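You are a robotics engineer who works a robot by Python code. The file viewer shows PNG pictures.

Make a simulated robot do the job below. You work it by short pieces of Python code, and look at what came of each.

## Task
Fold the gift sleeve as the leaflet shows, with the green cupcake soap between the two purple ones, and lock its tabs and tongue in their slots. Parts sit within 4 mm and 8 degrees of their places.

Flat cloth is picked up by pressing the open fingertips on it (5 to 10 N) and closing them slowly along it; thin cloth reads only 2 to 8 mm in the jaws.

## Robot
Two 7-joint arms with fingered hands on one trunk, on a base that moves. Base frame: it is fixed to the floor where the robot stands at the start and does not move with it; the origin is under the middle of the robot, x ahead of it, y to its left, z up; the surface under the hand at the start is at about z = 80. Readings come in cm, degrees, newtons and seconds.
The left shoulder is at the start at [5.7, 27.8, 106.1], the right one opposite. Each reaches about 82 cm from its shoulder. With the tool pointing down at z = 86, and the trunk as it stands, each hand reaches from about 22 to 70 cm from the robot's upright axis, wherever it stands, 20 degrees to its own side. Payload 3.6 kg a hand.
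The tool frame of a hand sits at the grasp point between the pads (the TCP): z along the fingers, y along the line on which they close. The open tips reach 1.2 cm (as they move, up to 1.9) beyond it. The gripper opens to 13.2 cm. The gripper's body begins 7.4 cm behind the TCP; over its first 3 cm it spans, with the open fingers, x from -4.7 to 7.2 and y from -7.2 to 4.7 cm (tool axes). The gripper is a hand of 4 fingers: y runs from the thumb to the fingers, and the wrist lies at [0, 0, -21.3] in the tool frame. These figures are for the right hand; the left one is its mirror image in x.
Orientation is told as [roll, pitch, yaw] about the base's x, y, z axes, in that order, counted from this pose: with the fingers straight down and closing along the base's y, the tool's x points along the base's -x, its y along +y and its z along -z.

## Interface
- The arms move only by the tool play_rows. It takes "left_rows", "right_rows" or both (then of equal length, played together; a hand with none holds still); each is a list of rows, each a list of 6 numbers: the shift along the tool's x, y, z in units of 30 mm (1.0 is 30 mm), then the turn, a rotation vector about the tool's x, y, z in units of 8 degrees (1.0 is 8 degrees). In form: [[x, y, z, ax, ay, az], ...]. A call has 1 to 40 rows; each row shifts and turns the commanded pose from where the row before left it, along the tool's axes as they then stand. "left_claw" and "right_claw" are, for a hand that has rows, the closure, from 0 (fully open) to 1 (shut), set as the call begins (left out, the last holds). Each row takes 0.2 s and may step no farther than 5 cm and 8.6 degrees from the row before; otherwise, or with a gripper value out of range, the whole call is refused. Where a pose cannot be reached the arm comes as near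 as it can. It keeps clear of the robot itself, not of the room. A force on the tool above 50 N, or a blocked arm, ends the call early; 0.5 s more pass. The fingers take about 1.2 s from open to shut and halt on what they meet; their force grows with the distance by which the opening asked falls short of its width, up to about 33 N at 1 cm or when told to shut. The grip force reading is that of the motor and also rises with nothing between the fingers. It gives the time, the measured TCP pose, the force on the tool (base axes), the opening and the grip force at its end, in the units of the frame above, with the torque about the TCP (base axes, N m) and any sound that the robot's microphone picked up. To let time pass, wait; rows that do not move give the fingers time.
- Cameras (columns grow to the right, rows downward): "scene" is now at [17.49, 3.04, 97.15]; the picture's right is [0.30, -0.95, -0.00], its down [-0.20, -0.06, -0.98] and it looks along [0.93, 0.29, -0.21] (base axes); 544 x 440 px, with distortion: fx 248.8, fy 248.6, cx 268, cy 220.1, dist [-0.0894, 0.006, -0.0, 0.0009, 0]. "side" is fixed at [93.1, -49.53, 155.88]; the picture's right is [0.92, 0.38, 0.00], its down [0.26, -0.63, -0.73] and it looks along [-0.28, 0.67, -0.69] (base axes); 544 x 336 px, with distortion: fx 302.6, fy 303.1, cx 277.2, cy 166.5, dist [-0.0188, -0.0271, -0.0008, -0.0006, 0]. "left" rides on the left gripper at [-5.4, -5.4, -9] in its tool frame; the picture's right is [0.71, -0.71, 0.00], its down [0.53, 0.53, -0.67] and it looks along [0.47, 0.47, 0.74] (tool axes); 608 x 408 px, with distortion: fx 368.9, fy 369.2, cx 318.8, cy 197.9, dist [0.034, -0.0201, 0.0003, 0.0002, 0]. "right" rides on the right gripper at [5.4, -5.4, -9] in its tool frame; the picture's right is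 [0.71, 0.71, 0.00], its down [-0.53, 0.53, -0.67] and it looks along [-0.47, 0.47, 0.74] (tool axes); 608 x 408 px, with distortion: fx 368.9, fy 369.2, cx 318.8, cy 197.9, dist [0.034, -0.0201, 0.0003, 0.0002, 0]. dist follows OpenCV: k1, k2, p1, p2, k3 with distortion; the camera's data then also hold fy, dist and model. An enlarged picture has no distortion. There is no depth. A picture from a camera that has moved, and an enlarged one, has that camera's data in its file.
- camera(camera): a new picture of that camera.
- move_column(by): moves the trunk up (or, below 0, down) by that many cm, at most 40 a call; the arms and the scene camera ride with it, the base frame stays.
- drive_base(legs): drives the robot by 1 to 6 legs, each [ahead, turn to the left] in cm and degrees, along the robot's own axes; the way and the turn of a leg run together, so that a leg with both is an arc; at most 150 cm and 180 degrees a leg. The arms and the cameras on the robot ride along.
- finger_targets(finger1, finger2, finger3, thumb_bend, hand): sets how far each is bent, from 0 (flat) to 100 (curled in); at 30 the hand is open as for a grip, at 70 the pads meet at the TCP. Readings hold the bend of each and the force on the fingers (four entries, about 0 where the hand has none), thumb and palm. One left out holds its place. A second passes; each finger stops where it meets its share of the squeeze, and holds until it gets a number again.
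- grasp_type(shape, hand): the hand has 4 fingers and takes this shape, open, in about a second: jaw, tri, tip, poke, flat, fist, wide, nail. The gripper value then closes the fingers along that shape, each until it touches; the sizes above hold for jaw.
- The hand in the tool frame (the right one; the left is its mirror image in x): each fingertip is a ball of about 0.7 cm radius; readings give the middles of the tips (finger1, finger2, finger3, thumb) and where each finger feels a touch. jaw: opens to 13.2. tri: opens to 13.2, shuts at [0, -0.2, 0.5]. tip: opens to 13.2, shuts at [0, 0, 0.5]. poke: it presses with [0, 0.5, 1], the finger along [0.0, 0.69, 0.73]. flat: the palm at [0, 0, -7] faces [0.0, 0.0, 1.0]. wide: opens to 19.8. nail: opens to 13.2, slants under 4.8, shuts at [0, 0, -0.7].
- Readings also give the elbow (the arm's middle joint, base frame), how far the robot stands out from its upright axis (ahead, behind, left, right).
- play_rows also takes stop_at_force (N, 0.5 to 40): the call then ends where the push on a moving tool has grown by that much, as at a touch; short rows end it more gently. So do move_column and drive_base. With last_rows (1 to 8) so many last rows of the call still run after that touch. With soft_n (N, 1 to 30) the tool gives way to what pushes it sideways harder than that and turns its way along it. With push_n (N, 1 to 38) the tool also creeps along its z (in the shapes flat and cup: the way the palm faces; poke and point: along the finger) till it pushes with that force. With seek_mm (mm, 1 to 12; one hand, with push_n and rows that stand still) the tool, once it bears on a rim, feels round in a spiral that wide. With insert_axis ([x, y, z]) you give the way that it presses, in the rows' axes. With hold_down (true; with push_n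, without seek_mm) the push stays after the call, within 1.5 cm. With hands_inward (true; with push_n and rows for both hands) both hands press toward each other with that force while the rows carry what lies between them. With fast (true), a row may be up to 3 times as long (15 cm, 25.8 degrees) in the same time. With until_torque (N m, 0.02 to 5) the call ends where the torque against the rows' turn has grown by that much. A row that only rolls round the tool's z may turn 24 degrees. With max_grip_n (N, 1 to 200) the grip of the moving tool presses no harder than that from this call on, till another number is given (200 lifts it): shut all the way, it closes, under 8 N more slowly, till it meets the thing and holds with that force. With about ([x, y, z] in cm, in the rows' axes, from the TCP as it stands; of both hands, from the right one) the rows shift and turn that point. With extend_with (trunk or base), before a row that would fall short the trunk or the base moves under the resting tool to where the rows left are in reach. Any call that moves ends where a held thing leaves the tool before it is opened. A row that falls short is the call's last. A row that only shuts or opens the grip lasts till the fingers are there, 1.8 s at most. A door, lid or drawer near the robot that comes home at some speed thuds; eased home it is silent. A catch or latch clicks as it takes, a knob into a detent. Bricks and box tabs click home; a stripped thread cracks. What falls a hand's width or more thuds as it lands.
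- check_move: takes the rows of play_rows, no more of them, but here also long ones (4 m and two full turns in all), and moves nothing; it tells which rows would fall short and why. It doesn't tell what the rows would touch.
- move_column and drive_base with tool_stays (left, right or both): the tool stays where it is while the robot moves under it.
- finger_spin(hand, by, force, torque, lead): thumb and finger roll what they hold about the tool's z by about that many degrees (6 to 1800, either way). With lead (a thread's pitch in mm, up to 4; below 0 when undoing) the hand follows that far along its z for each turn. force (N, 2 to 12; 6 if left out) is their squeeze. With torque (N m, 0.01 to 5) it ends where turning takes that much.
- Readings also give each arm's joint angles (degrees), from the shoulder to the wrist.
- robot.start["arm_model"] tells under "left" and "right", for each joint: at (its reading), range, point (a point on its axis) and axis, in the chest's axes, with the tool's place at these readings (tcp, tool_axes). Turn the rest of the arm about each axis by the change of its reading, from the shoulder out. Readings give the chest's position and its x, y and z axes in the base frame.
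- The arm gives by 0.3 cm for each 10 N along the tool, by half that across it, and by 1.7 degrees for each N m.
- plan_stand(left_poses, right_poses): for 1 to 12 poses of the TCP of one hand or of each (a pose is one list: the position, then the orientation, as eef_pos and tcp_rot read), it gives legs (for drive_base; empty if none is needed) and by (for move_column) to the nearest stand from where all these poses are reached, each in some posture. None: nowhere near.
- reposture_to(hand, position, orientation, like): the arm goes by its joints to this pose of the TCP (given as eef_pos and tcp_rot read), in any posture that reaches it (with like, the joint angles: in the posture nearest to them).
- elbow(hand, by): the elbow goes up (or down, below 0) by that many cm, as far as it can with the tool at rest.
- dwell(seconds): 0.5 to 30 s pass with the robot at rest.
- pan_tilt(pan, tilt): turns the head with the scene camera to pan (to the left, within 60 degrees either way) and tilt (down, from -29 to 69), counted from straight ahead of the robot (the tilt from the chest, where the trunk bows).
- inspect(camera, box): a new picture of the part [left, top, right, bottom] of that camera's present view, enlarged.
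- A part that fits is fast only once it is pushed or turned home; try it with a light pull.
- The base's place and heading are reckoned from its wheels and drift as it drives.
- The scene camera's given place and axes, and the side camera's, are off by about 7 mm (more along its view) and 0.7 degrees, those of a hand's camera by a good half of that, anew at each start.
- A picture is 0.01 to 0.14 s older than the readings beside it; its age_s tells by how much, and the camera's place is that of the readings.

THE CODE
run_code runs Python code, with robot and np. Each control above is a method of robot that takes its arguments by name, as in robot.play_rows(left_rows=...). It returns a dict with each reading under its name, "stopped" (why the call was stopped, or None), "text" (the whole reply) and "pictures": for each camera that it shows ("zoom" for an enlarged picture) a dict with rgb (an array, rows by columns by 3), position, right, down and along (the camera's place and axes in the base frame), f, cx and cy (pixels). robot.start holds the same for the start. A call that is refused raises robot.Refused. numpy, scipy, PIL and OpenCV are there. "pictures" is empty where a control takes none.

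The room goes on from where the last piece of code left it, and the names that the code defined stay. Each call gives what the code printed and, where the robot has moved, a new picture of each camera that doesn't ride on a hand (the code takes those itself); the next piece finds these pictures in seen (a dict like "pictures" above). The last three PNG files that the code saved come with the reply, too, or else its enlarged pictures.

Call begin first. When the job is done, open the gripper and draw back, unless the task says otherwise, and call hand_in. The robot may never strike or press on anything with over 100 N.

Request:
begin()

```text
The code runs in /workdir/runs/start0.
time: 0.0
left_eef_pos: [33.1, 30.94, 103.58]
left_tcp_rot: [0.0, 0.0, 0.0]
left_contact_force: [0.0, 0.6, -0.7]
left_torque: [-0.01, 0.02, 0.0]
left_grip_width: 13.19
left_grip_force: 0.0
left_shape: jaw
left_bend: [30.0, 30.0, 30.0, 30.0]
left_finger forces: [0.0, 0.1, 0.0, 0.0, 0.1, 0.0]
left_fingertips: [[-7.3, 0.01, 0.47], [-0.01, 7.3, 0.54], [7.27, 0.01, 0.5], [0.03, -7.27, 0.46]]
left_joint angles: [76.1, 79.8, -29.0, 123.9, -61.4, 115.2, -19.8]
left_elbow: [21.89, 53.86, 111.61]
right_eef_pos: [41.68, -4.1, 112.95]
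right_tcp_rot: [0.0, 0.0, -0.1]
right_contact_force: [0.8, 0.1, -0.2]
right_torque: [-0.01, -0.01, 0.0]
right_grip_width: 13.19
right_grip_force: 0.0
right_shape: jaw
right_bend: [30.0, 30.0, 30.0, 30.0]
right_finger forces: [0.1, 0.1, 0.0, 0.0, 0.0, 0.1]
right_fingertips: [[7.22, 0.0, 0.49], [0.04, 7.13, 0.52], [-7.18, -0.04, 0.49], [0.03, -7.29, 0.45]]
right_joint angles: [116.0, 32.4, -55.8, 76.8, 111.0, -115.2, -11.7]
right_elbow: [33.41, -28.84, 121.21]
trunk travel left (down, up): [-32.5, 35.1]
robot x, y, heading: [0.01, -0.27, -0.1]
stands out: [49.7, 25.0, 61.1, 35.7]
chest position: [1.75, -0.07, 104.76]
chest axes: [[0.9969, 0.0, -0.0788], [0.0, 1.0, 0.0], [0.0788, 0.0, 0.9969]]
head pan, tilt: [17.4, 12.0]
at 0 s; pictures: scene, side
```

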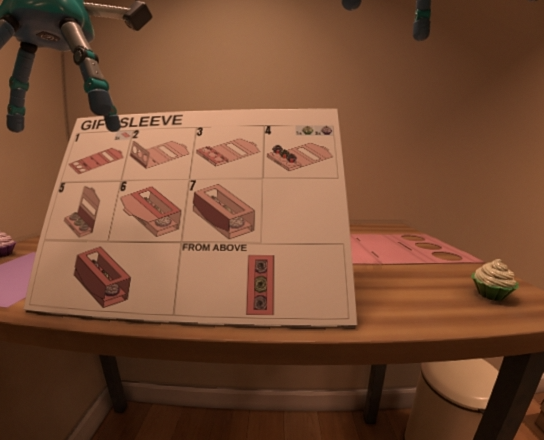

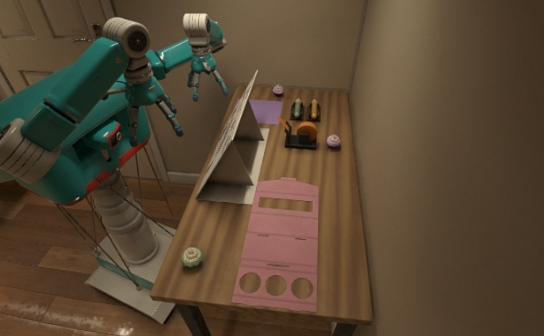

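```python
from PIL import Image
import cv2, time
def save(p,name,scale=1):
    im=Image.fromarray(np.asarray(p['rgb'] if isinstance(p,dict) else p).astype('uint8'))
    if scale!=1: im=im.resize((int(im.width*scale),int(im.height*scale)),Image.LANCZOS)
    im.save(name)
print(robot.start.keys())
for i,b in enumerate([[55,110,200,190],[190,110,345,190],[40,175,275,250]]):
    r=robot.inspect(camera='scene',box=b)
    p=r['pictures']['zoom']; print(p['rgb'].shape)
    save(p,f'l{i}.png')
print(r['text'])
print(robot.start['arm_model'])
```

```text
dict_keys(['stopped', 'text', 'time', 'left_eef_pos', 'left_tcp_rot', 'left_contact_force', 'left_torque', 'left_grip_width', 'left_grip_force', 'left_shape', 'left_bend', 'left_finger forces', 'left_fingertips', 'left_joint angles', 'left_elbow', 'right_eef_pos', 'right_tcp_rot', 'right_contact_force', 'right_torque', 'right_grip_width', 'right_grip_force', 'right_shape', 'right_bend', 'right_finger forces', 'right_fingertips', 'right_joint angles', 'right_elbow', 'trunk travel left (down, up)', 'robot x, y, heading', 'stands out', 'chest position', 'chest axes', 'head pan, tilt', 'pictures', 'arm_model'])
(442, 544, 3)
(442, 544, 3)
(442, 544, 3)
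2.11 times; it has an f, cx and cy of its own
{'left': {'at': [76.07, 79.85, -29.0, 123.9, -61.4, 115.22, -19.82], 'range': [[-66.0, 170.0], [-23.0, 147.0], [-147.0, 147.0], [2.0, 144.0], [-164.0, 164.0], [-115.0, 115.0], [-172.0, 172.0]], 'point': [[1.89, 21.45, 0.15], [3.84, 27.8, 1.61], [8.01, 36.05, 3.08], [19.58, 54.04, 8.4], [24.19, 47.62, 13.97], [29.53, 30.96, 22.77], [29.96, 30.96, 17.28]], 'axis': [[0.0003, -0.9553, -0.2956], [0.2398, -0.2869, 0.9275], [-0.4457, -0.8813, -0.1574], [0.6381, -0.1894, -0.7463], [-0.2726, 0.8509, -0.449], [0.9377, 0.3395, 0.0741], [-0.0788, 0.0001, 0.9969]], 'slides': [False, False, False, False, False, False, False], 'tcp': [31.21, 30.96, 1.54], 'tool_axes': [[-0.9969, -0.0005, -0.0788], [-0.0005, 1.0, -0.0001], [0.0788, -0.0001, -0.9969]]}, 'right': {'at': [115.97, 32.44, -55.81, 76.77, 110.96, -115.21, -11.72], 'range': [[-66.0, 170.0], [-23.0, 147.0], [-147.0, 147.0], [2.0, 144.0], [-164.0, 164.0], [-115.0, 115.0], [-172.0, 172.0]], 'point': [[1.89, -21.46, 0.14], [3.7, -27.41, 2.91], [11.81, -28.6, 7.42], [30.6, -28.62, 18.93], [34.47, -21.44, 24.12], [37.39, -4.09, 32.72], [37.82, -4.09, 27.24]], 'axis': [[-0.0003, -0.9554, 0.2955], [0.4386, -0.2656, -0.8585], [0.867, -0.1265, 0.4821], [-0.4958, -0.3173, 0.8084], [0.1491, 0.8859, 0.4392], [0.9763, -0.2024, 0.0768], [0.0785, 0.0002, -0.9969]], 'slides': [False, False, False, False, False, False, False], 'tcp': [39.06, -4.09, 11.5], 'tool_axes': [[-0.9969, -0.0008, -0.0785], [-0.0008, 1.0, 0.0001], [0.0785, 0.0002, -0.9969]]}}
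at 0 s; pictures: l0.png, l1.png, l2.png
```

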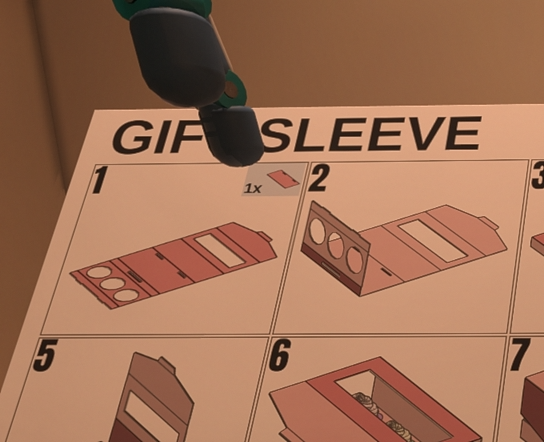

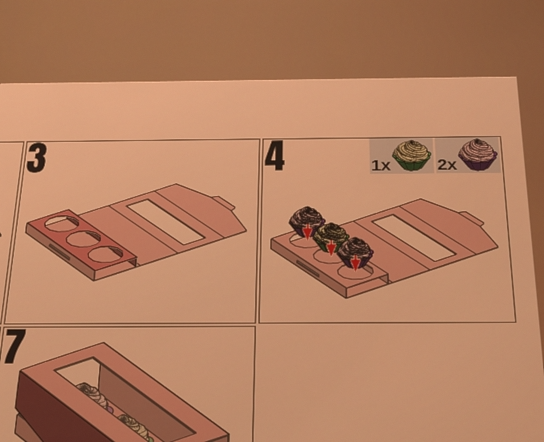

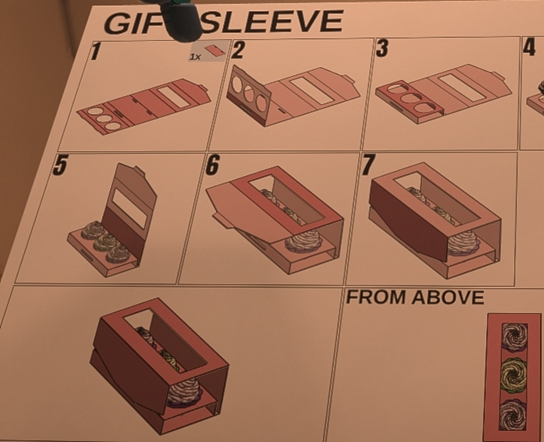

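```python
def zoom(cam,box,name=None,scale=1):
    r=robot.inspect(camera=cam,box=box); p=r['pictures']['zoom']
    if name: save(p,name,scale)
    return p
def enh(im,g=0.75):
    im=im.astype(float); 
    im=im/np.percentile(im.reshape(-1,3),99,axis=0)
    return (np.clip(im,0,1)**g*255).astype('uint8')
boxes=[[65,128,130,182],[126,125,198,180],[193,123,265,178],[262,120,340,178],[55,182,120,242],[118,180,192,242],[188,178,266,242],[66,240,146,314],[225,245,300,320]]
ims=[enh(zoom('scene',b)['rgb']) for b in boxes]
print([i.shape for i in ims])
for k in range(3):
    save(np.hstack(ims[3*k:3*k+3]),f'l{k}.png')
```

```text
[(442, 544, 3), (442, 544, 3), (442, 544, 3), (442, 544, 3), (442, 544, 3), (442, 544, 3), (442, 544, 3), (442, 544, 3), (442, 544, 3)]
at 0 s; pictures: l0.png, l1.png, l2.png
```

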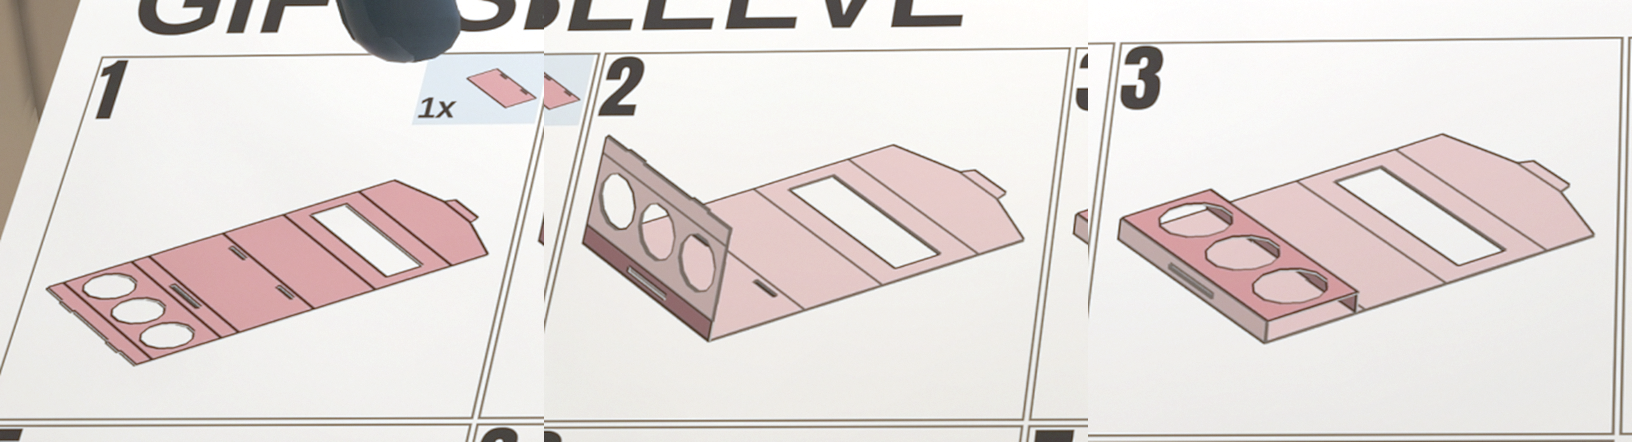

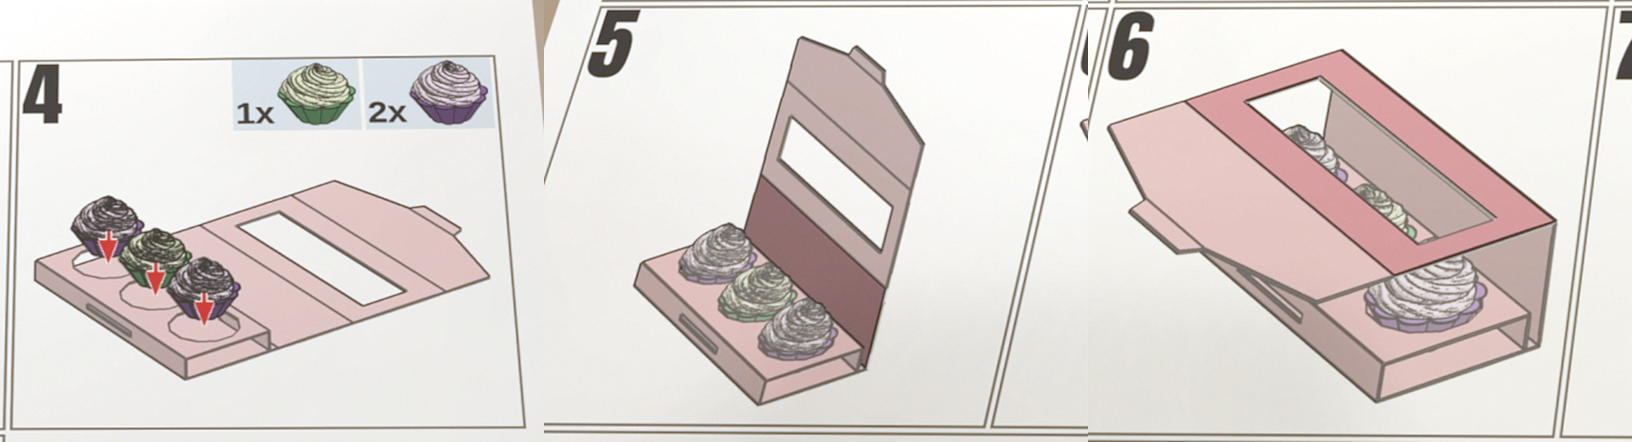

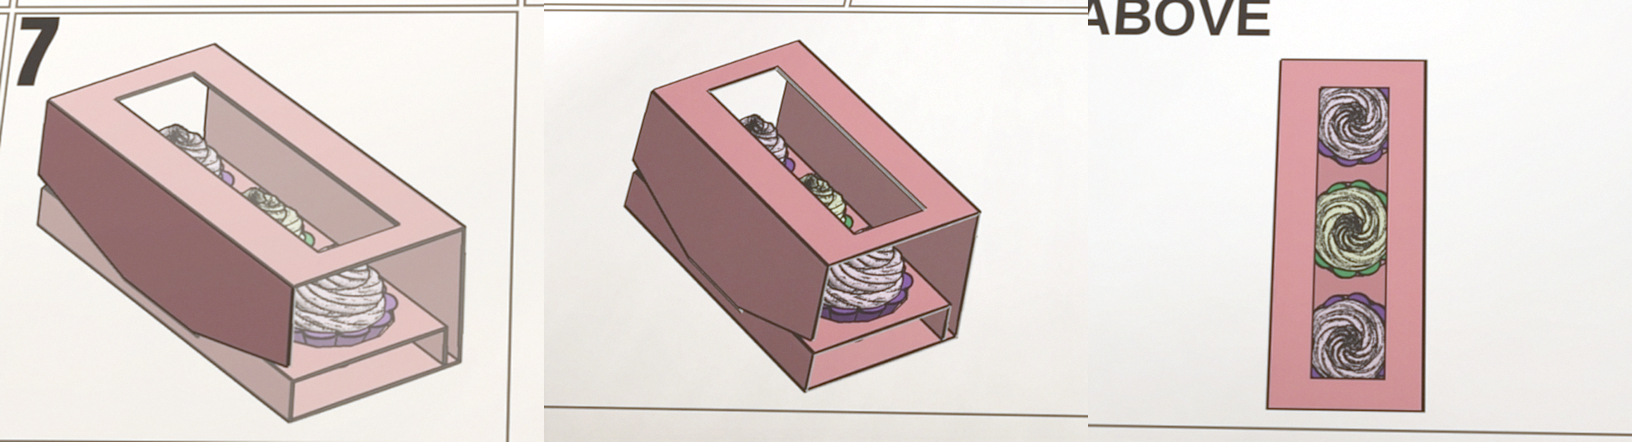

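```python
z1=zoom('side',[215,165,345,320]); save(z1,'l0.png',2)
z2=zoom('side',[225,75,365,185]); save(z2,'l1.png',2)
z3=zoom('scene',[340,200,530,320]); save(z3,'l2.png',2)
print({k:v for k,v in z1.items() if k!='rgb'})
print({k:v for k,v in robot.start['pictures']['side'].items() if k!='rgb'})
```

```text
{'position': array([ 93.1 , -49.53, 155.88]), 'right': array([0.9231, 0.3845, 0.    ]), 'down': array([ 0.2639, -0.6336, -0.7273]), 'along': array([-0.2796,  0.6714, -0.6863]), 'f': 644.3, 'cx': 265.7, 'cy': 3.1, 'age_s': 0.107}
{'position': array([ 93.1 , -49.53, 155.88]), 'right': array([0.9231, 0.3845, 0.    ]), 'down': array([ 0.2639, -0.6336, -0.7273]), 'along': array([-0.2796,  0.6714, -0.6863]), 'f': 302.6, 'cx': 277.2, 'cy': 166.5, 'fy': 303.1, 'dist': array([-0.0188, -0.0271, -0.0008, -0.0006,  0.    ]), 'model': 'radial', 'age_s': 0.107}
at 0 s; pictures: l0.png, l1.png, l2.png
```

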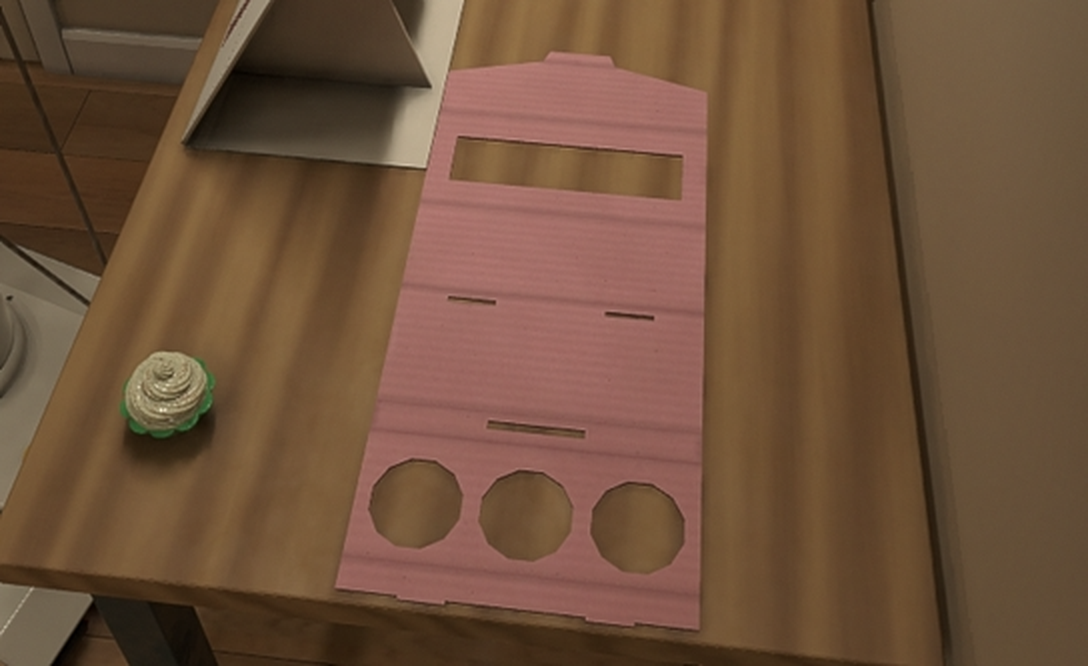

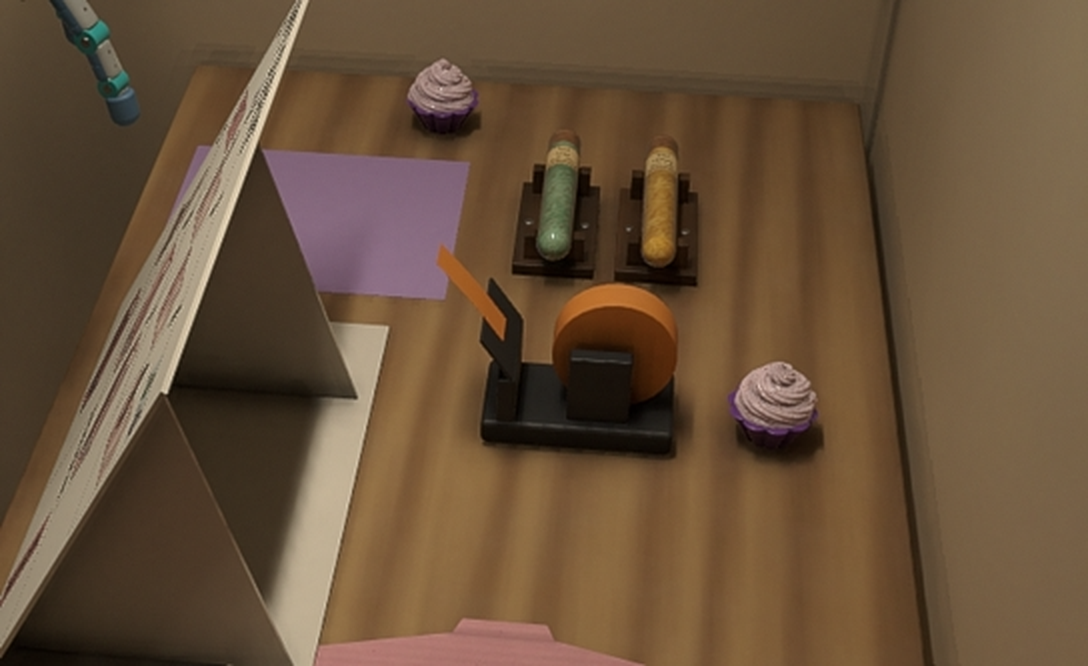

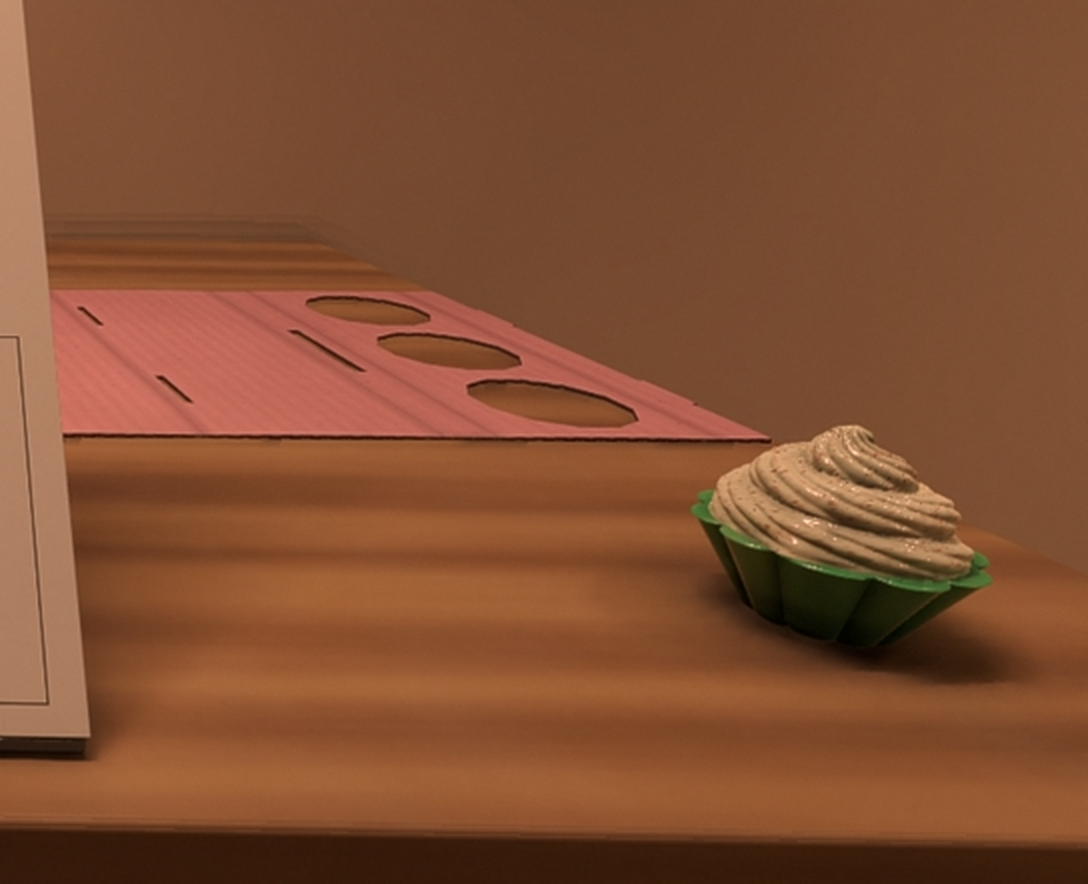

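```python
def ray(p,u,v):
    if 'dist' in p and p['dist'] is not None:
        K=np.array([[p['f'],0,p['cx']],[0,p.get('fy',p['f']),p['cy']],[0,0,1.]])
        xy=cv2.undistortPoints(np.array([[[u,v]]],float),K,np.array(p['dist'],float))[0,0]
    else: xy=((u-p['cx'])/p['f'],(v-p['cy'])/p['f'])
    d=np.array(p['along'])+xy[0]*np.array(p['right'])+xy[1]*np.array(p['down'])
    return np.array(p['position'],float),d/np.linalg.norm(d)
def bp(p,u,v,z=80.):
    o,d=ray(p,u,v); return o+d*(z-o[2])/d[2]
def proj(p,X):
    X=np.atleast_2d(np.array(X,float))-np.array(p['position'])
    c=np.stack([X@np.array(p['right']),X@np.array(p['down']),X@np.array(p['along'])],1)
    K=np.array([[p['f'],0,p['cx']],[0,p.get('fy',p['f']),p['cy']],[0,0,1.]])
    d=np.array(p['dist'],float) if 'dist' in p else np.zeros(5)
    return cv2.projectPoints(c,np.zeros(3),np.zeros(3),K,d)[0][:,0,:]
def tri(obs):
    A=np.zeros((3,3));b=np.zeros(3)
    for p,u,v in obs:
        o,d=ray(p,u,v);M=np.eye(3)-np.outer(d,d);A+=M;b+=M@o
    X=np.linalg.solve(A,b)
    return X,[round(float(np.linalg.norm(np.cross(X-ray(p,u,v)[0],ray(p,u,v)[1]))),2) for p,u,v in obs]
np.set_printoptions(precision=2,suppress=True,linewidth=150)
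print(tri([(z1,336/2,589/2),(z3,771/2,439/2)]))
print(tri([(z1,166/2,364/2),(z3,850/2,428/2)]))
print(tri([(z1,448/2,298/2),(z3,191/2,402/2)]))
print(tri([(z1,655/2,319/2),(z3,80/2,307/2)]))
for n,(u,v) in dict(c0=(336,589),c1=(700,630),c2=(707,93),c3=(449,71),t0=(551,53),t1=(611,57),tabl=(0,580),tabr=(945,665),tabr2=(870,0),tabl2=(222,0),leaf0=(184,146),leaf1=(425,168),green=(166,410)).items():
    print(n,bp(z1,u/2,v/2))
for n,(u,v) in dict(p1=(443,120),p2=(773,430),tl=(200,66),tr=(860,102),leaf=(388,325),disp0=(482,440),disp1=(673,452)).items():
    print(n,bp(z2,u/2,v/2))
def topview(p,x0,x1,y0,y1,z=80,s=8):
    xs=np.arange(x1,x0,-1/s);ys=np.arange(y1,y0,-1/s)
    Y,X=np.meshgrid(ys,xs)
    uv=proj(p,np.stack([X.ravel(),Y.ravel(),np.full(X.size,z)],1)).reshape(X.shape+(2,)).astype('float32')
    return cv2.remap(np.asarray(p['rgb']),uv[...,0],uv[...,1],cv2.INTER_CUBIC)
save(topview(robot.start['pictures']['side'],10,120,-40,100),'l0.png')
save(robot.start['pictures']['side'],'l1.png',2.5)
save(robot.camera(camera='right')['pictures']['right'],'l2.png',1.5)
```

```text
(array([ 70.6 , -24.92,  79.64]), [0.1, 0.1])
(array([ 55.79, -18.7 ,  85.06]), [0.02, 0.02])
(array([68.08, -4.33, 79.67]), [0.14, 0.14])
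(array([81.88, -0.43, 79.62]), [0.08, 0.08])
c0 [ 70.66 -25.12  80.  ]
c1 [ 90.83 -19.2   80.  ]
c2 [79.06 20.76 80.  ]
c3 [58.95 15.02 80.  ]
t0 [65.85 20.12 80.  ]
t1 [70.58 21.6  80.  ]
tabl [ 52.33 -32.2   80.  ]
tabr [103.97 -15.76  80.  ]
tabr2 [88.84 36.65 80.  ]
tabl2 [37.26 15.16 80.  ]
leaf0 [43.54 -0.05 80.  ]
leaf1 [61.61  5.12 80.  ]
green [ 55.03 -19.33  80.  ]
p1 [43.11 72.1  80.  ]
p2 [77.98 44.01 80.  ]
tl [20.81 72.41 80.  ]
tr [73.57 87.89 80.  ]
leaf [50.2 44.9 80. ]
disp0 [60.84 35.78 80.  ]
disp1 [72.62 39.38 80.  ]
at 0 s; pictures: l0.png, l1.png, l2.png
```

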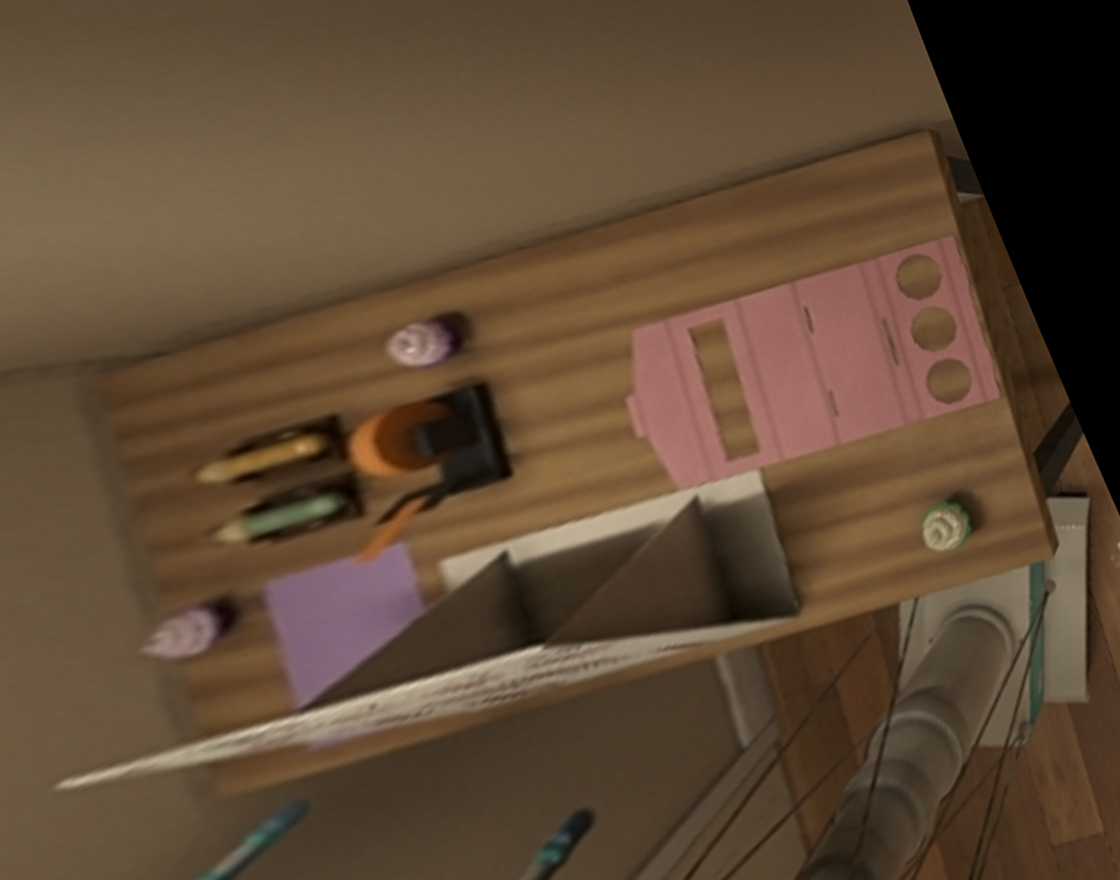

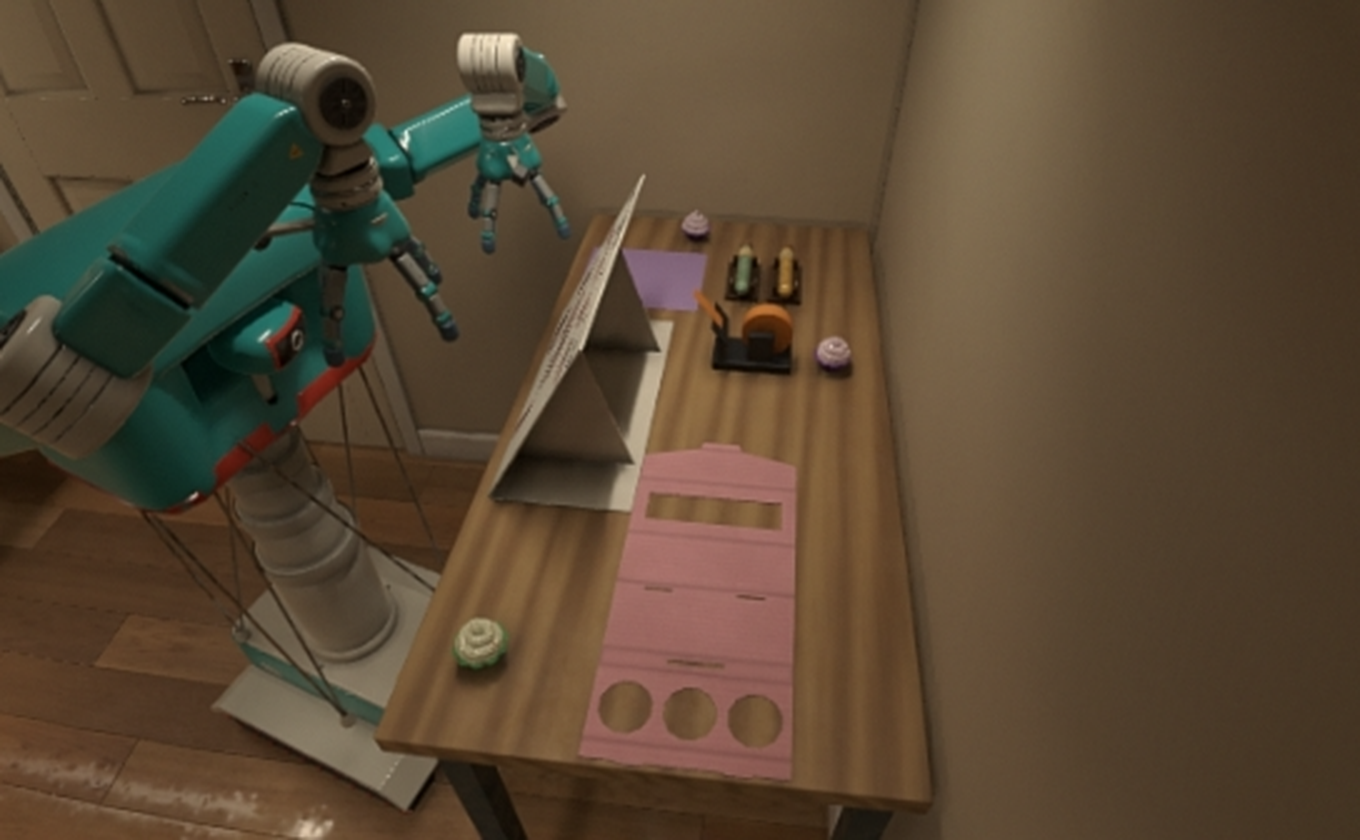

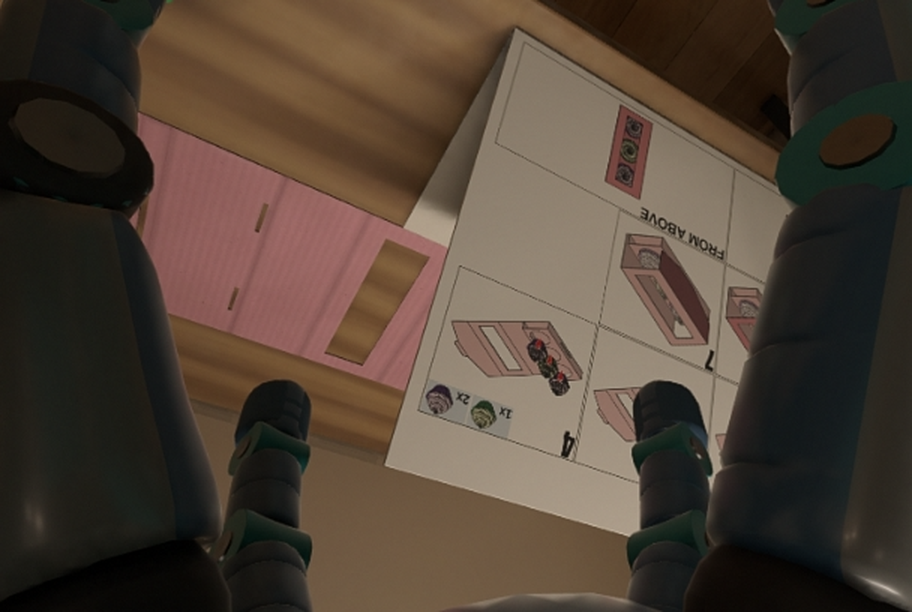

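```python
from scipy.spatial.transform import Rotation as Rot, Slerp
R0=np.diag([-1.,1,-1])
def rpy2R(a): return Rot.from_euler('xyz',a,degrees=True).as_matrix()@R0
def R2rpy(R): return Rot.from_matrix(R@R0).as_euler('xyz',degrees=True)
S={}
def upd(r):
    for k,v in r.items():
        if k not in('pictures','text'): S[k]=v
    return r
upd(robot.start)
def pose(h): return np.array(S[h+'_eef_pos'],float),rpy2R(S[h+'_tcp_rot'])
r=upd(robot.move_column(by=15)); print(r['text'])
ims=[]
for pan,tilt in [(-55,35),(-10,55),(55,35)]:
    r=upd(robot.pan_tilt(pan=pan,tilt=tilt)); 
    p=r['pictures'].get('scene') or robot.camera(camera='scene')['pictures']['scene']
    ims.append(p)
print(r['pictures'].keys())
for i,p in enumerate(ims): save(p,f'l{i}.png',1.5)
look0=ims
```

```text
time: 2.4
left_eef_pos: [32.98, 31.03, 118.45]
left_tcp_rot: [0.0, 0.1, 0.0]
left_contact_force: [-0.8, 0.0, 0.4]
left_torque: [-0.01, -0.01, -0.01]
left_grip_width: 13.19
left_grip_force: 0.0
left_shape: jaw
left_bend: [30.0, 30.0, 30.0, 30.0]
left_finger forces: [0.0, 0.1, 0.0, 0.0, 0.0, 0.0]
left_fingertips: [[-7.3, 0.01, 0.47], [-0.01, 7.3, 0.54], [7.27, 0.01, 0.5], [0.03, -7.27, 0.46]]
left_joint angles: [74.2, 77.8, -32.1, 121.6, -63.5, 115.0, -21.7]
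left_elbow: [21.21, 53.55, 126.53]
right_eef_pos: [41.79, -4.1, 127.77]
right_tcp_rot: [0.0, 0.1, -0.1]
right_contact_force: [0.7, -0.6, 1.0]
right_torque: [0.01, 0.03, 0.02]
right_grip_width: 13.19
right_grip_force: 0.1
right_shape: jaw
right_bend: [30.0, 30.0, 30.0, 30.0]
right_finger forces: [0.1, 0.1, 0.1, 0.0, 0.0, 0.1]
right_fingertips: [[7.22, 0.0, 0.49], [0.04, 7.13, 0.52], [-7.18, -0.04, 0.49], [0.03, -7.29, 0.45]]
right_joint angles: [112.6, 30.7, -56.5, 73.2, 109.6, -115.1, -15.0]
right_elbow: [32.49, -28.11, 136.18]
trunk travel left (down, up): [-47.5, 20.1]
robot x, y, heading: [0.01, -0.27, -0.1]
stands out: [49.8, 25.0, 60.8, 35.4]
chest position: [0.31, 0.0, 119.58]
chest axes: [[0.9999, 0.0, -0.0161], [0.0, 1.0, -0.0001], [0.0161, 0.0001, 0.9999]]
head pan, tilt: [17.4, 12.0]
dict_keys([])
at 7 s; pictures: scene, side, l0.png, l1.png, l2.png
```

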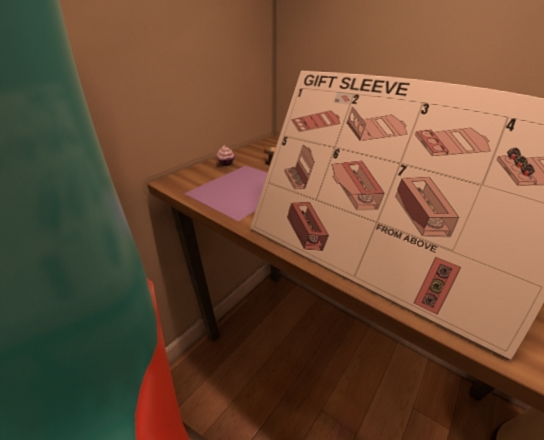

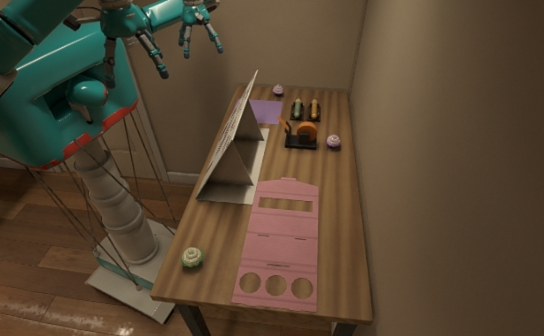

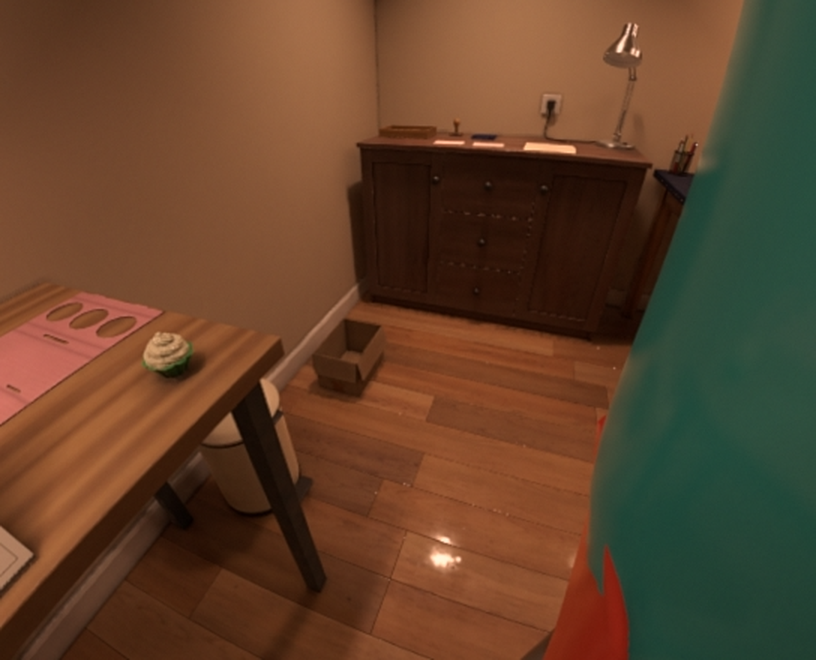

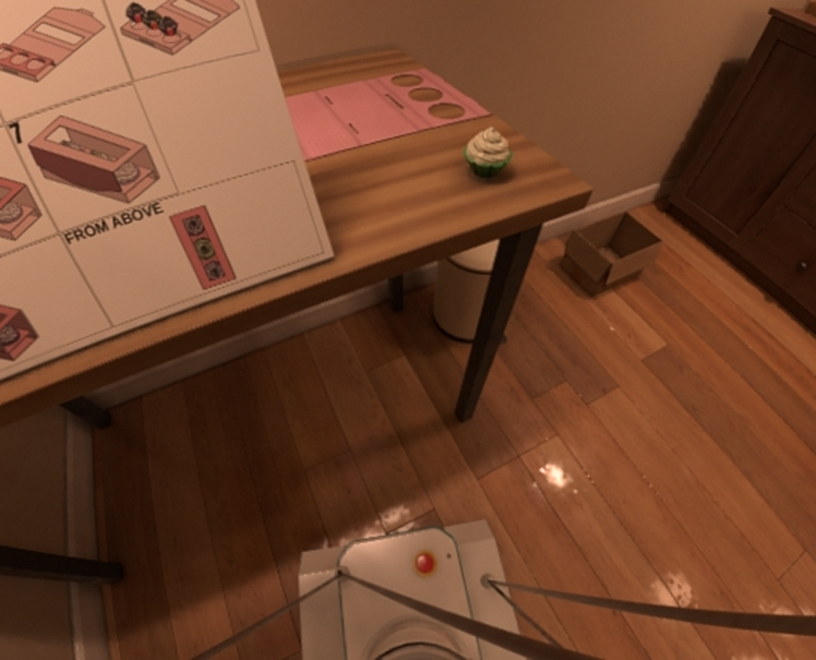

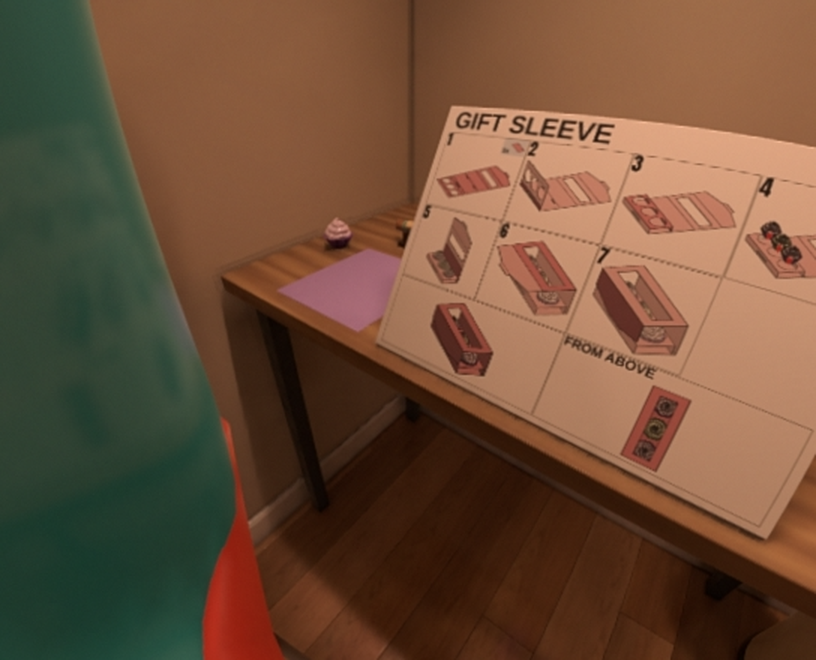

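```python
TH=np.radians(16.4)
RT=np.array([[np.cos(TH),-np.sin(TH),0],[np.sin(TH),np.cos(TH),0],[0,0,1]])
def toT(p): return np.array(p)@RT
def frT(p): return np.array(p)@RT.T
p=look0[1]
for n,(u,v,z) in dict(legFR=(463,418,0),legBR=(396,310,0),legFL=(120,572,0),legBL=(105,425,0),bin=(462,340,0),base1=(300,552,8),base2=(487,521,8),box=(593,296,0)).items():
    X=bp(p,u/1.5,v/1.5,z);print(n,X,toT(X))
p=look0[0]
for n,(u,v,z) in dict(legFR=(316,588,0),legBR=(183,526,0),bin=(255,513,0),pedal=(310,485,1),box=(358,397,0),cab=(597,338,0),cab2=(365,300,0)).items():
    X=bp(p,u/1.5,v/1.5,z);print(n,X,toT(X))
X,e=tri([(look0[2],452/1.5,106/1.5),(robot.start['pictures']['side'],643/2.5,175/2.5)]);print('leaf top L',X,toT(X),e)
X,e=tri([(robot.start['pictures']['scene'],337,108),(robot.start['pictures']['side'],581/2.5,349/2.5)]);print('leaf top R',X,toT(X),e)
X,e=tri([(look0[2],338/1.5,220/1.5),(z2,443/2,60/2)]);print('purple far top',X,toT(X),e)
X=bp(z2,785/2,366/2,85.2);print('purple near',X,toT(X))
print(toT([55.79,-18.7,85]))
def topT(p,x0,x1,y0,y1,z=80,s=8):
    xs=np.arange(x1,x0,-1/s);ys=np.arange(y1,y0,-1/s)
    Y,X=np.meshgrid(ys,xs)
    P=frT(np.stack([X.ravel(),Y.ravel(),np.full(X.size,z)],1))
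    uv=proj(p,P).reshape(X.shape+(2,)).astype('float32')
    return cv2.remap(np.asarray(p['rgb']),uv[...,0],uv[...,1],cv2.INTER_CUBIC)
def gridT(im,x0,x1,y0,y1,s,step=5):
    im=np.ascontiguousarray(im).copy()
    for x in np.arange(np.ceil(x0/step)*step,x1,step):
        v=int(round((x1-x)*s)); cv2.line(im,(0,v),(12,v),(255,255,0),1); cv2.putText(im,'%g'%x,(14,v+4),0,0.4,(255,255,0),1)
        for y in np.arange(np.ceil(y0/step)*step,y1,step):
            u=int(round((y1-y)*s)); cv2.drawMarker(im,(u,v),(0,255,255),cv2.MARKER_CROSS,5,1)
    for y in np.arange(np.ceil(y0/step)*step,y1,step):
        u=int(round((y1-y)*s)); cv2.line(im,(u,0),(u,12),(255,255,0),1); cv2.putText(im,'%g'%y,(u-10,24),0,0.4,(255,255,0),1)
    return im
save(gridT(topT(z1,38,98,-50,5,79.7,20),38,98,-50,5,20),'l0.png')
```

```text
legFR [ 53.05 -26.51   0.  ] [ 43.41 -40.41   0.  ]
legBR [ 96.7  -13.63  -0.  ] [ 88.92 -40.38  -0.  ]
legFL [26.05 69.94  0.  ] [44.74 59.74  0.  ]
legBL [68.33 83.14  0.  ] [89.03 60.47  0.  ]
bin [ 80.09 -33.52   0.  ] [ 67.37 -54.77   0.  ]
base1 [24.51 21.04  8.  ] [29.45 13.26  8.  ]
base2 [ 23.63 -23.52   8.  ] [ 16.02 -29.23   8.  ]
box [ 90.57 -87.98  -0.  ] [  62.05 -109.97   -0.  ]
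legFR [ 52.7 -25.1  -0. ] [ 43.47 -38.96  -0.  ]
legBR [ 96.75 -12.72   0.  ] [ 89.22 -39.52   0.  ]
bin [ 82.67 -29.05   0.  ] [ 71.11 -51.21   0.  ]
pedal [ 75.49 -45.65   1.  ] [ 59.53 -65.11   1.  ]
box [ 89.22 -85.42   0.  ] [  61.47 -107.13    0.  ]
cab [  17.54 -184.9     0.  ] [ -35.38 -182.33    0.  ]
cab2 [ 136.24 -146.53    0.  ] [  89.33 -179.04    0.  ]
leaf top L [ 45.91  44.62 105.63] [ 56.64  29.84 105.63] [0.19, 0.19]
leaf top R [ 57.56   4.74 105.81] [ 56.55 -11.7  105.81] [0.18, 0.18]
purple far top [43.04 72.23 85.19] [61.69 57.14 85.19] [0.04, 0.04]
purple near [78.06 44.09 85.2 ] [87.33 20.25 85.2 ]
[ 48.24 -33.69  85.  ]
at 7 s; pictures: l0.png
```

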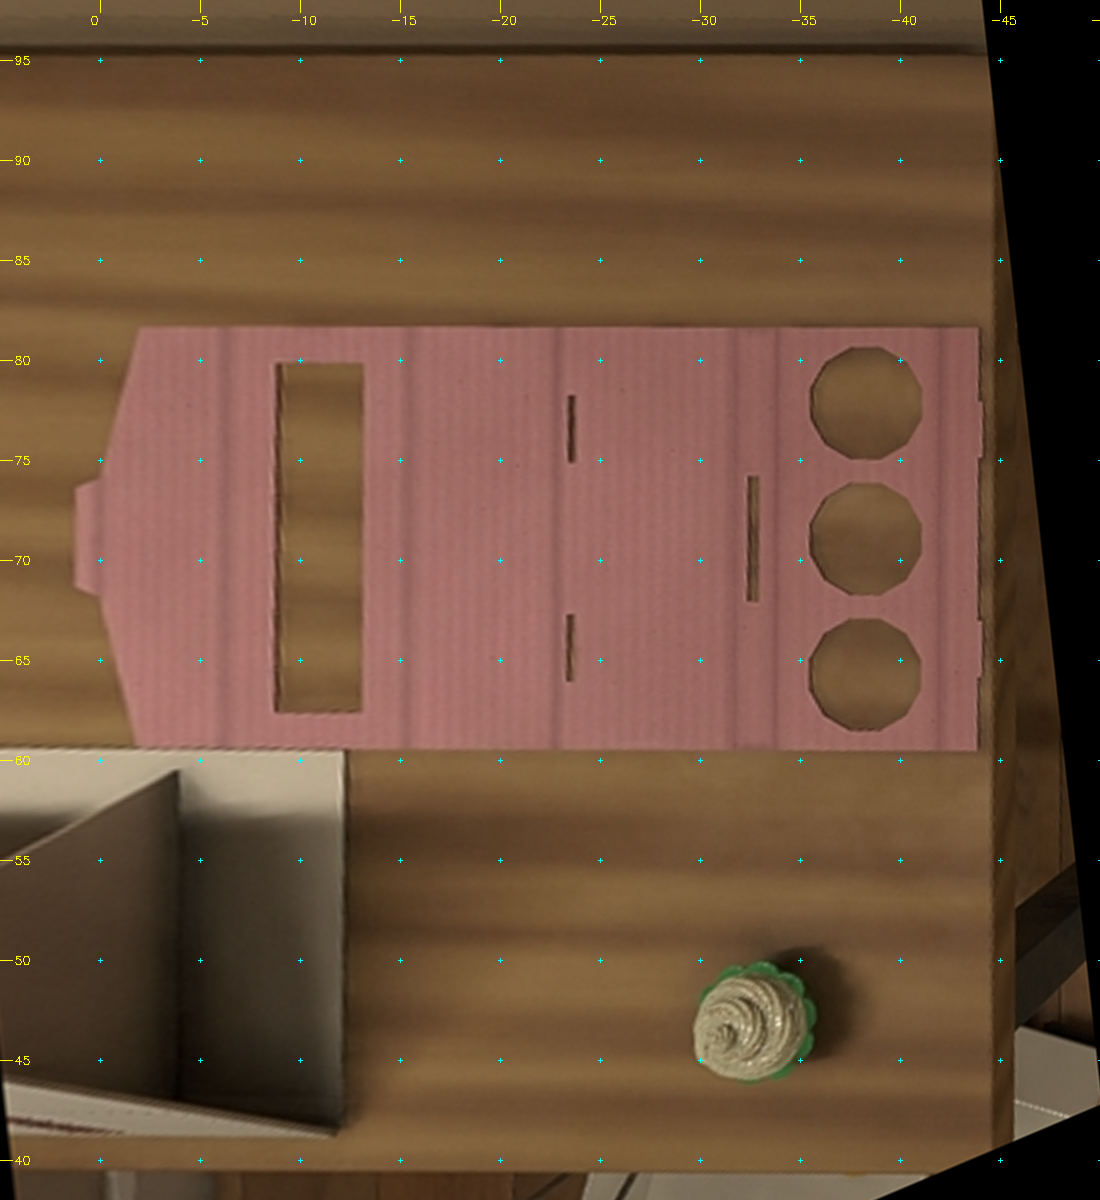

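```python
def rob():
    x,y,h=S['robot x, y, heading']; t=toT([x,y,0]); return np.array([t[0],t[1],h-16.4])
def brief(r=None):
    if r is not None and r.get('stopped'): print('STOPPED:',r['stopped'])
    for h in('left','right'):
        print(h,'T',toT(S[h+'_eef_pos']),'rot',S[h+'_tcp_rot'],'F',toT(S[h+'_contact_force']),'w',S[h+'_grip_width'],'elbow',toT(S[h+'_elbow']),'q',S[h+'_joint angles'])
r=upd(robot.drive_base(legs=[[0,-70.6],[38,0],[0,87]])); print(r['stopped'],rob())
r=upd(robot.pan_tilt(pan=0,tilt=45))
save(robot.camera(camera='scene')['pictures']['scene'],'l0.png',1.5)
```

```text
None [  1.19 -42.1   -0.5 ]
at 19 s; pictures: scene, side, l0.png
```

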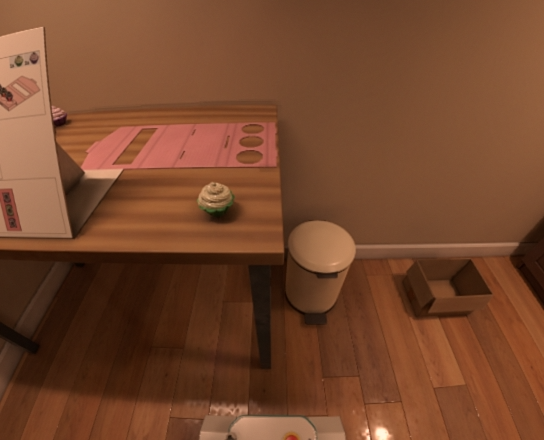

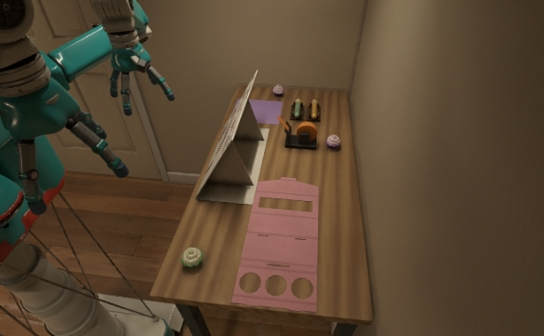

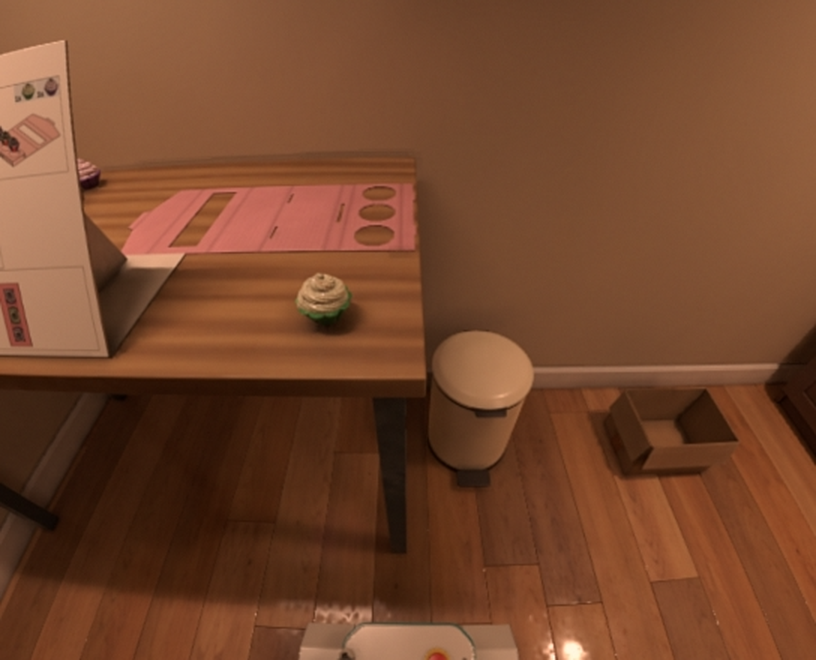

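```python
p=seen['scene']
print('leg',toT(bp(p,265,368,0)),'base front',toT(bp(p,270,416,8)),'corner',toT(bp(p,284,254,79.7)),'card',toT(bp(p,276,166,79.7)))
r=upd(robot.drive_base(legs=[[12,0]])); print(r['stopped'],rob()); brief()
for sh in ['tri','tip','nail','poke','flat','fist','wide','jaw']:
    r=upd(robot.grasp_type(shape=sh,hand='right'))
    print(sh,S['right_bend'],S['right_fingertips'],S['right_grip_width'])
```

```text
leg [ 42.67 -41.19   0.  ] base front [ 25.92 -42.85   8.  ] corner [ 37.97 -44.53  79.7 ] card [ 59.65 -44.11  79.7 ]
None [ 12.84 -42.22  -1.  ]
left T [ 46.56 -11.52 118.64] rot [0.0, 0.1, 15.6] F [-0.32 -0.01 -0.2 ] w 13.19 elbow [ 34.92  11.39 126.93] q [74.1, 77.9, -31.9, 121.5, -63.5, 115.1, -21.8]
right T [ 54.59 -46.56 127.85] rot [0.0, 0.1, 15.6] F [ 0.29  0.64 -0.2 ] w 13.19 elbow [ 44.9  -70.42 135.9 ] q [112.6, 30.4, -56.4, 73.2, 109.5, -115.1, -14.8]
tri [30.0, 30.0, 30.0, 30.0] [[7.22, 0.0, 0.49], [0.04, 7.13, 0.52], [-7.18, -0.04, 0.49], [0.03, -7.29, 0.45]] 13.19
tip [7.0, 30.0, 7.0, 28.0] [[9.41, 0.02, -0.89], [0.04, 7.13, 0.52], [-9.54, 0.01, -0.96], [0.03, -7.29, 0.45]] 13.2
nail [6.0, 30.0, 6.0, 27.0] [[9.6, 0.05, -0.9], [0.04, 7.13, 0.52], [-9.61, 0.05, -0.89], [0.03, -7.29, 0.45]] 13.2
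poke [77.0, 77.0, 77.0, 90.0] [[1.75, -0.05, -2.58], [-0.09, 1.67, -2.59], [-1.78, -0.07, -2.6], [-0.02, 0.17, 0.44]] 0.0
flat [59.0, 55.0, 59.0, 74.0] [[1.84, 0.06, 1.18], [0.03, 2.47, 1.42], [-1.94, -0.03, 1.19], [-0.03, 2.05, -0.39]] 12.62
fist [75.0, 72.0, 75.0, 83.0] [[0.28, 0.03, -0.3], [0.01, 0.68, 0.12], [-0.26, 0.07, -0.31], [-0.03, 0.73, -1.13]] 0.02
wide [11.0, 13.0, 12.0, 4.0] [[9.11, 0.08, -0.48], [-0.02, 8.95, -0.34], [-9.02, -0.01, -0.39], [-0.09, -10.14, -1.52]] 18.88
jaw [29.0, 28.0, 30.0, 12.0] [[7.4, -0.02, 0.52], [-0.05, 7.39, 0.46], [-6.94, 0.02, 0.76], [0.04, -7.48, 0.47]] 13.17
at 29 s; pictures: scene, side
```

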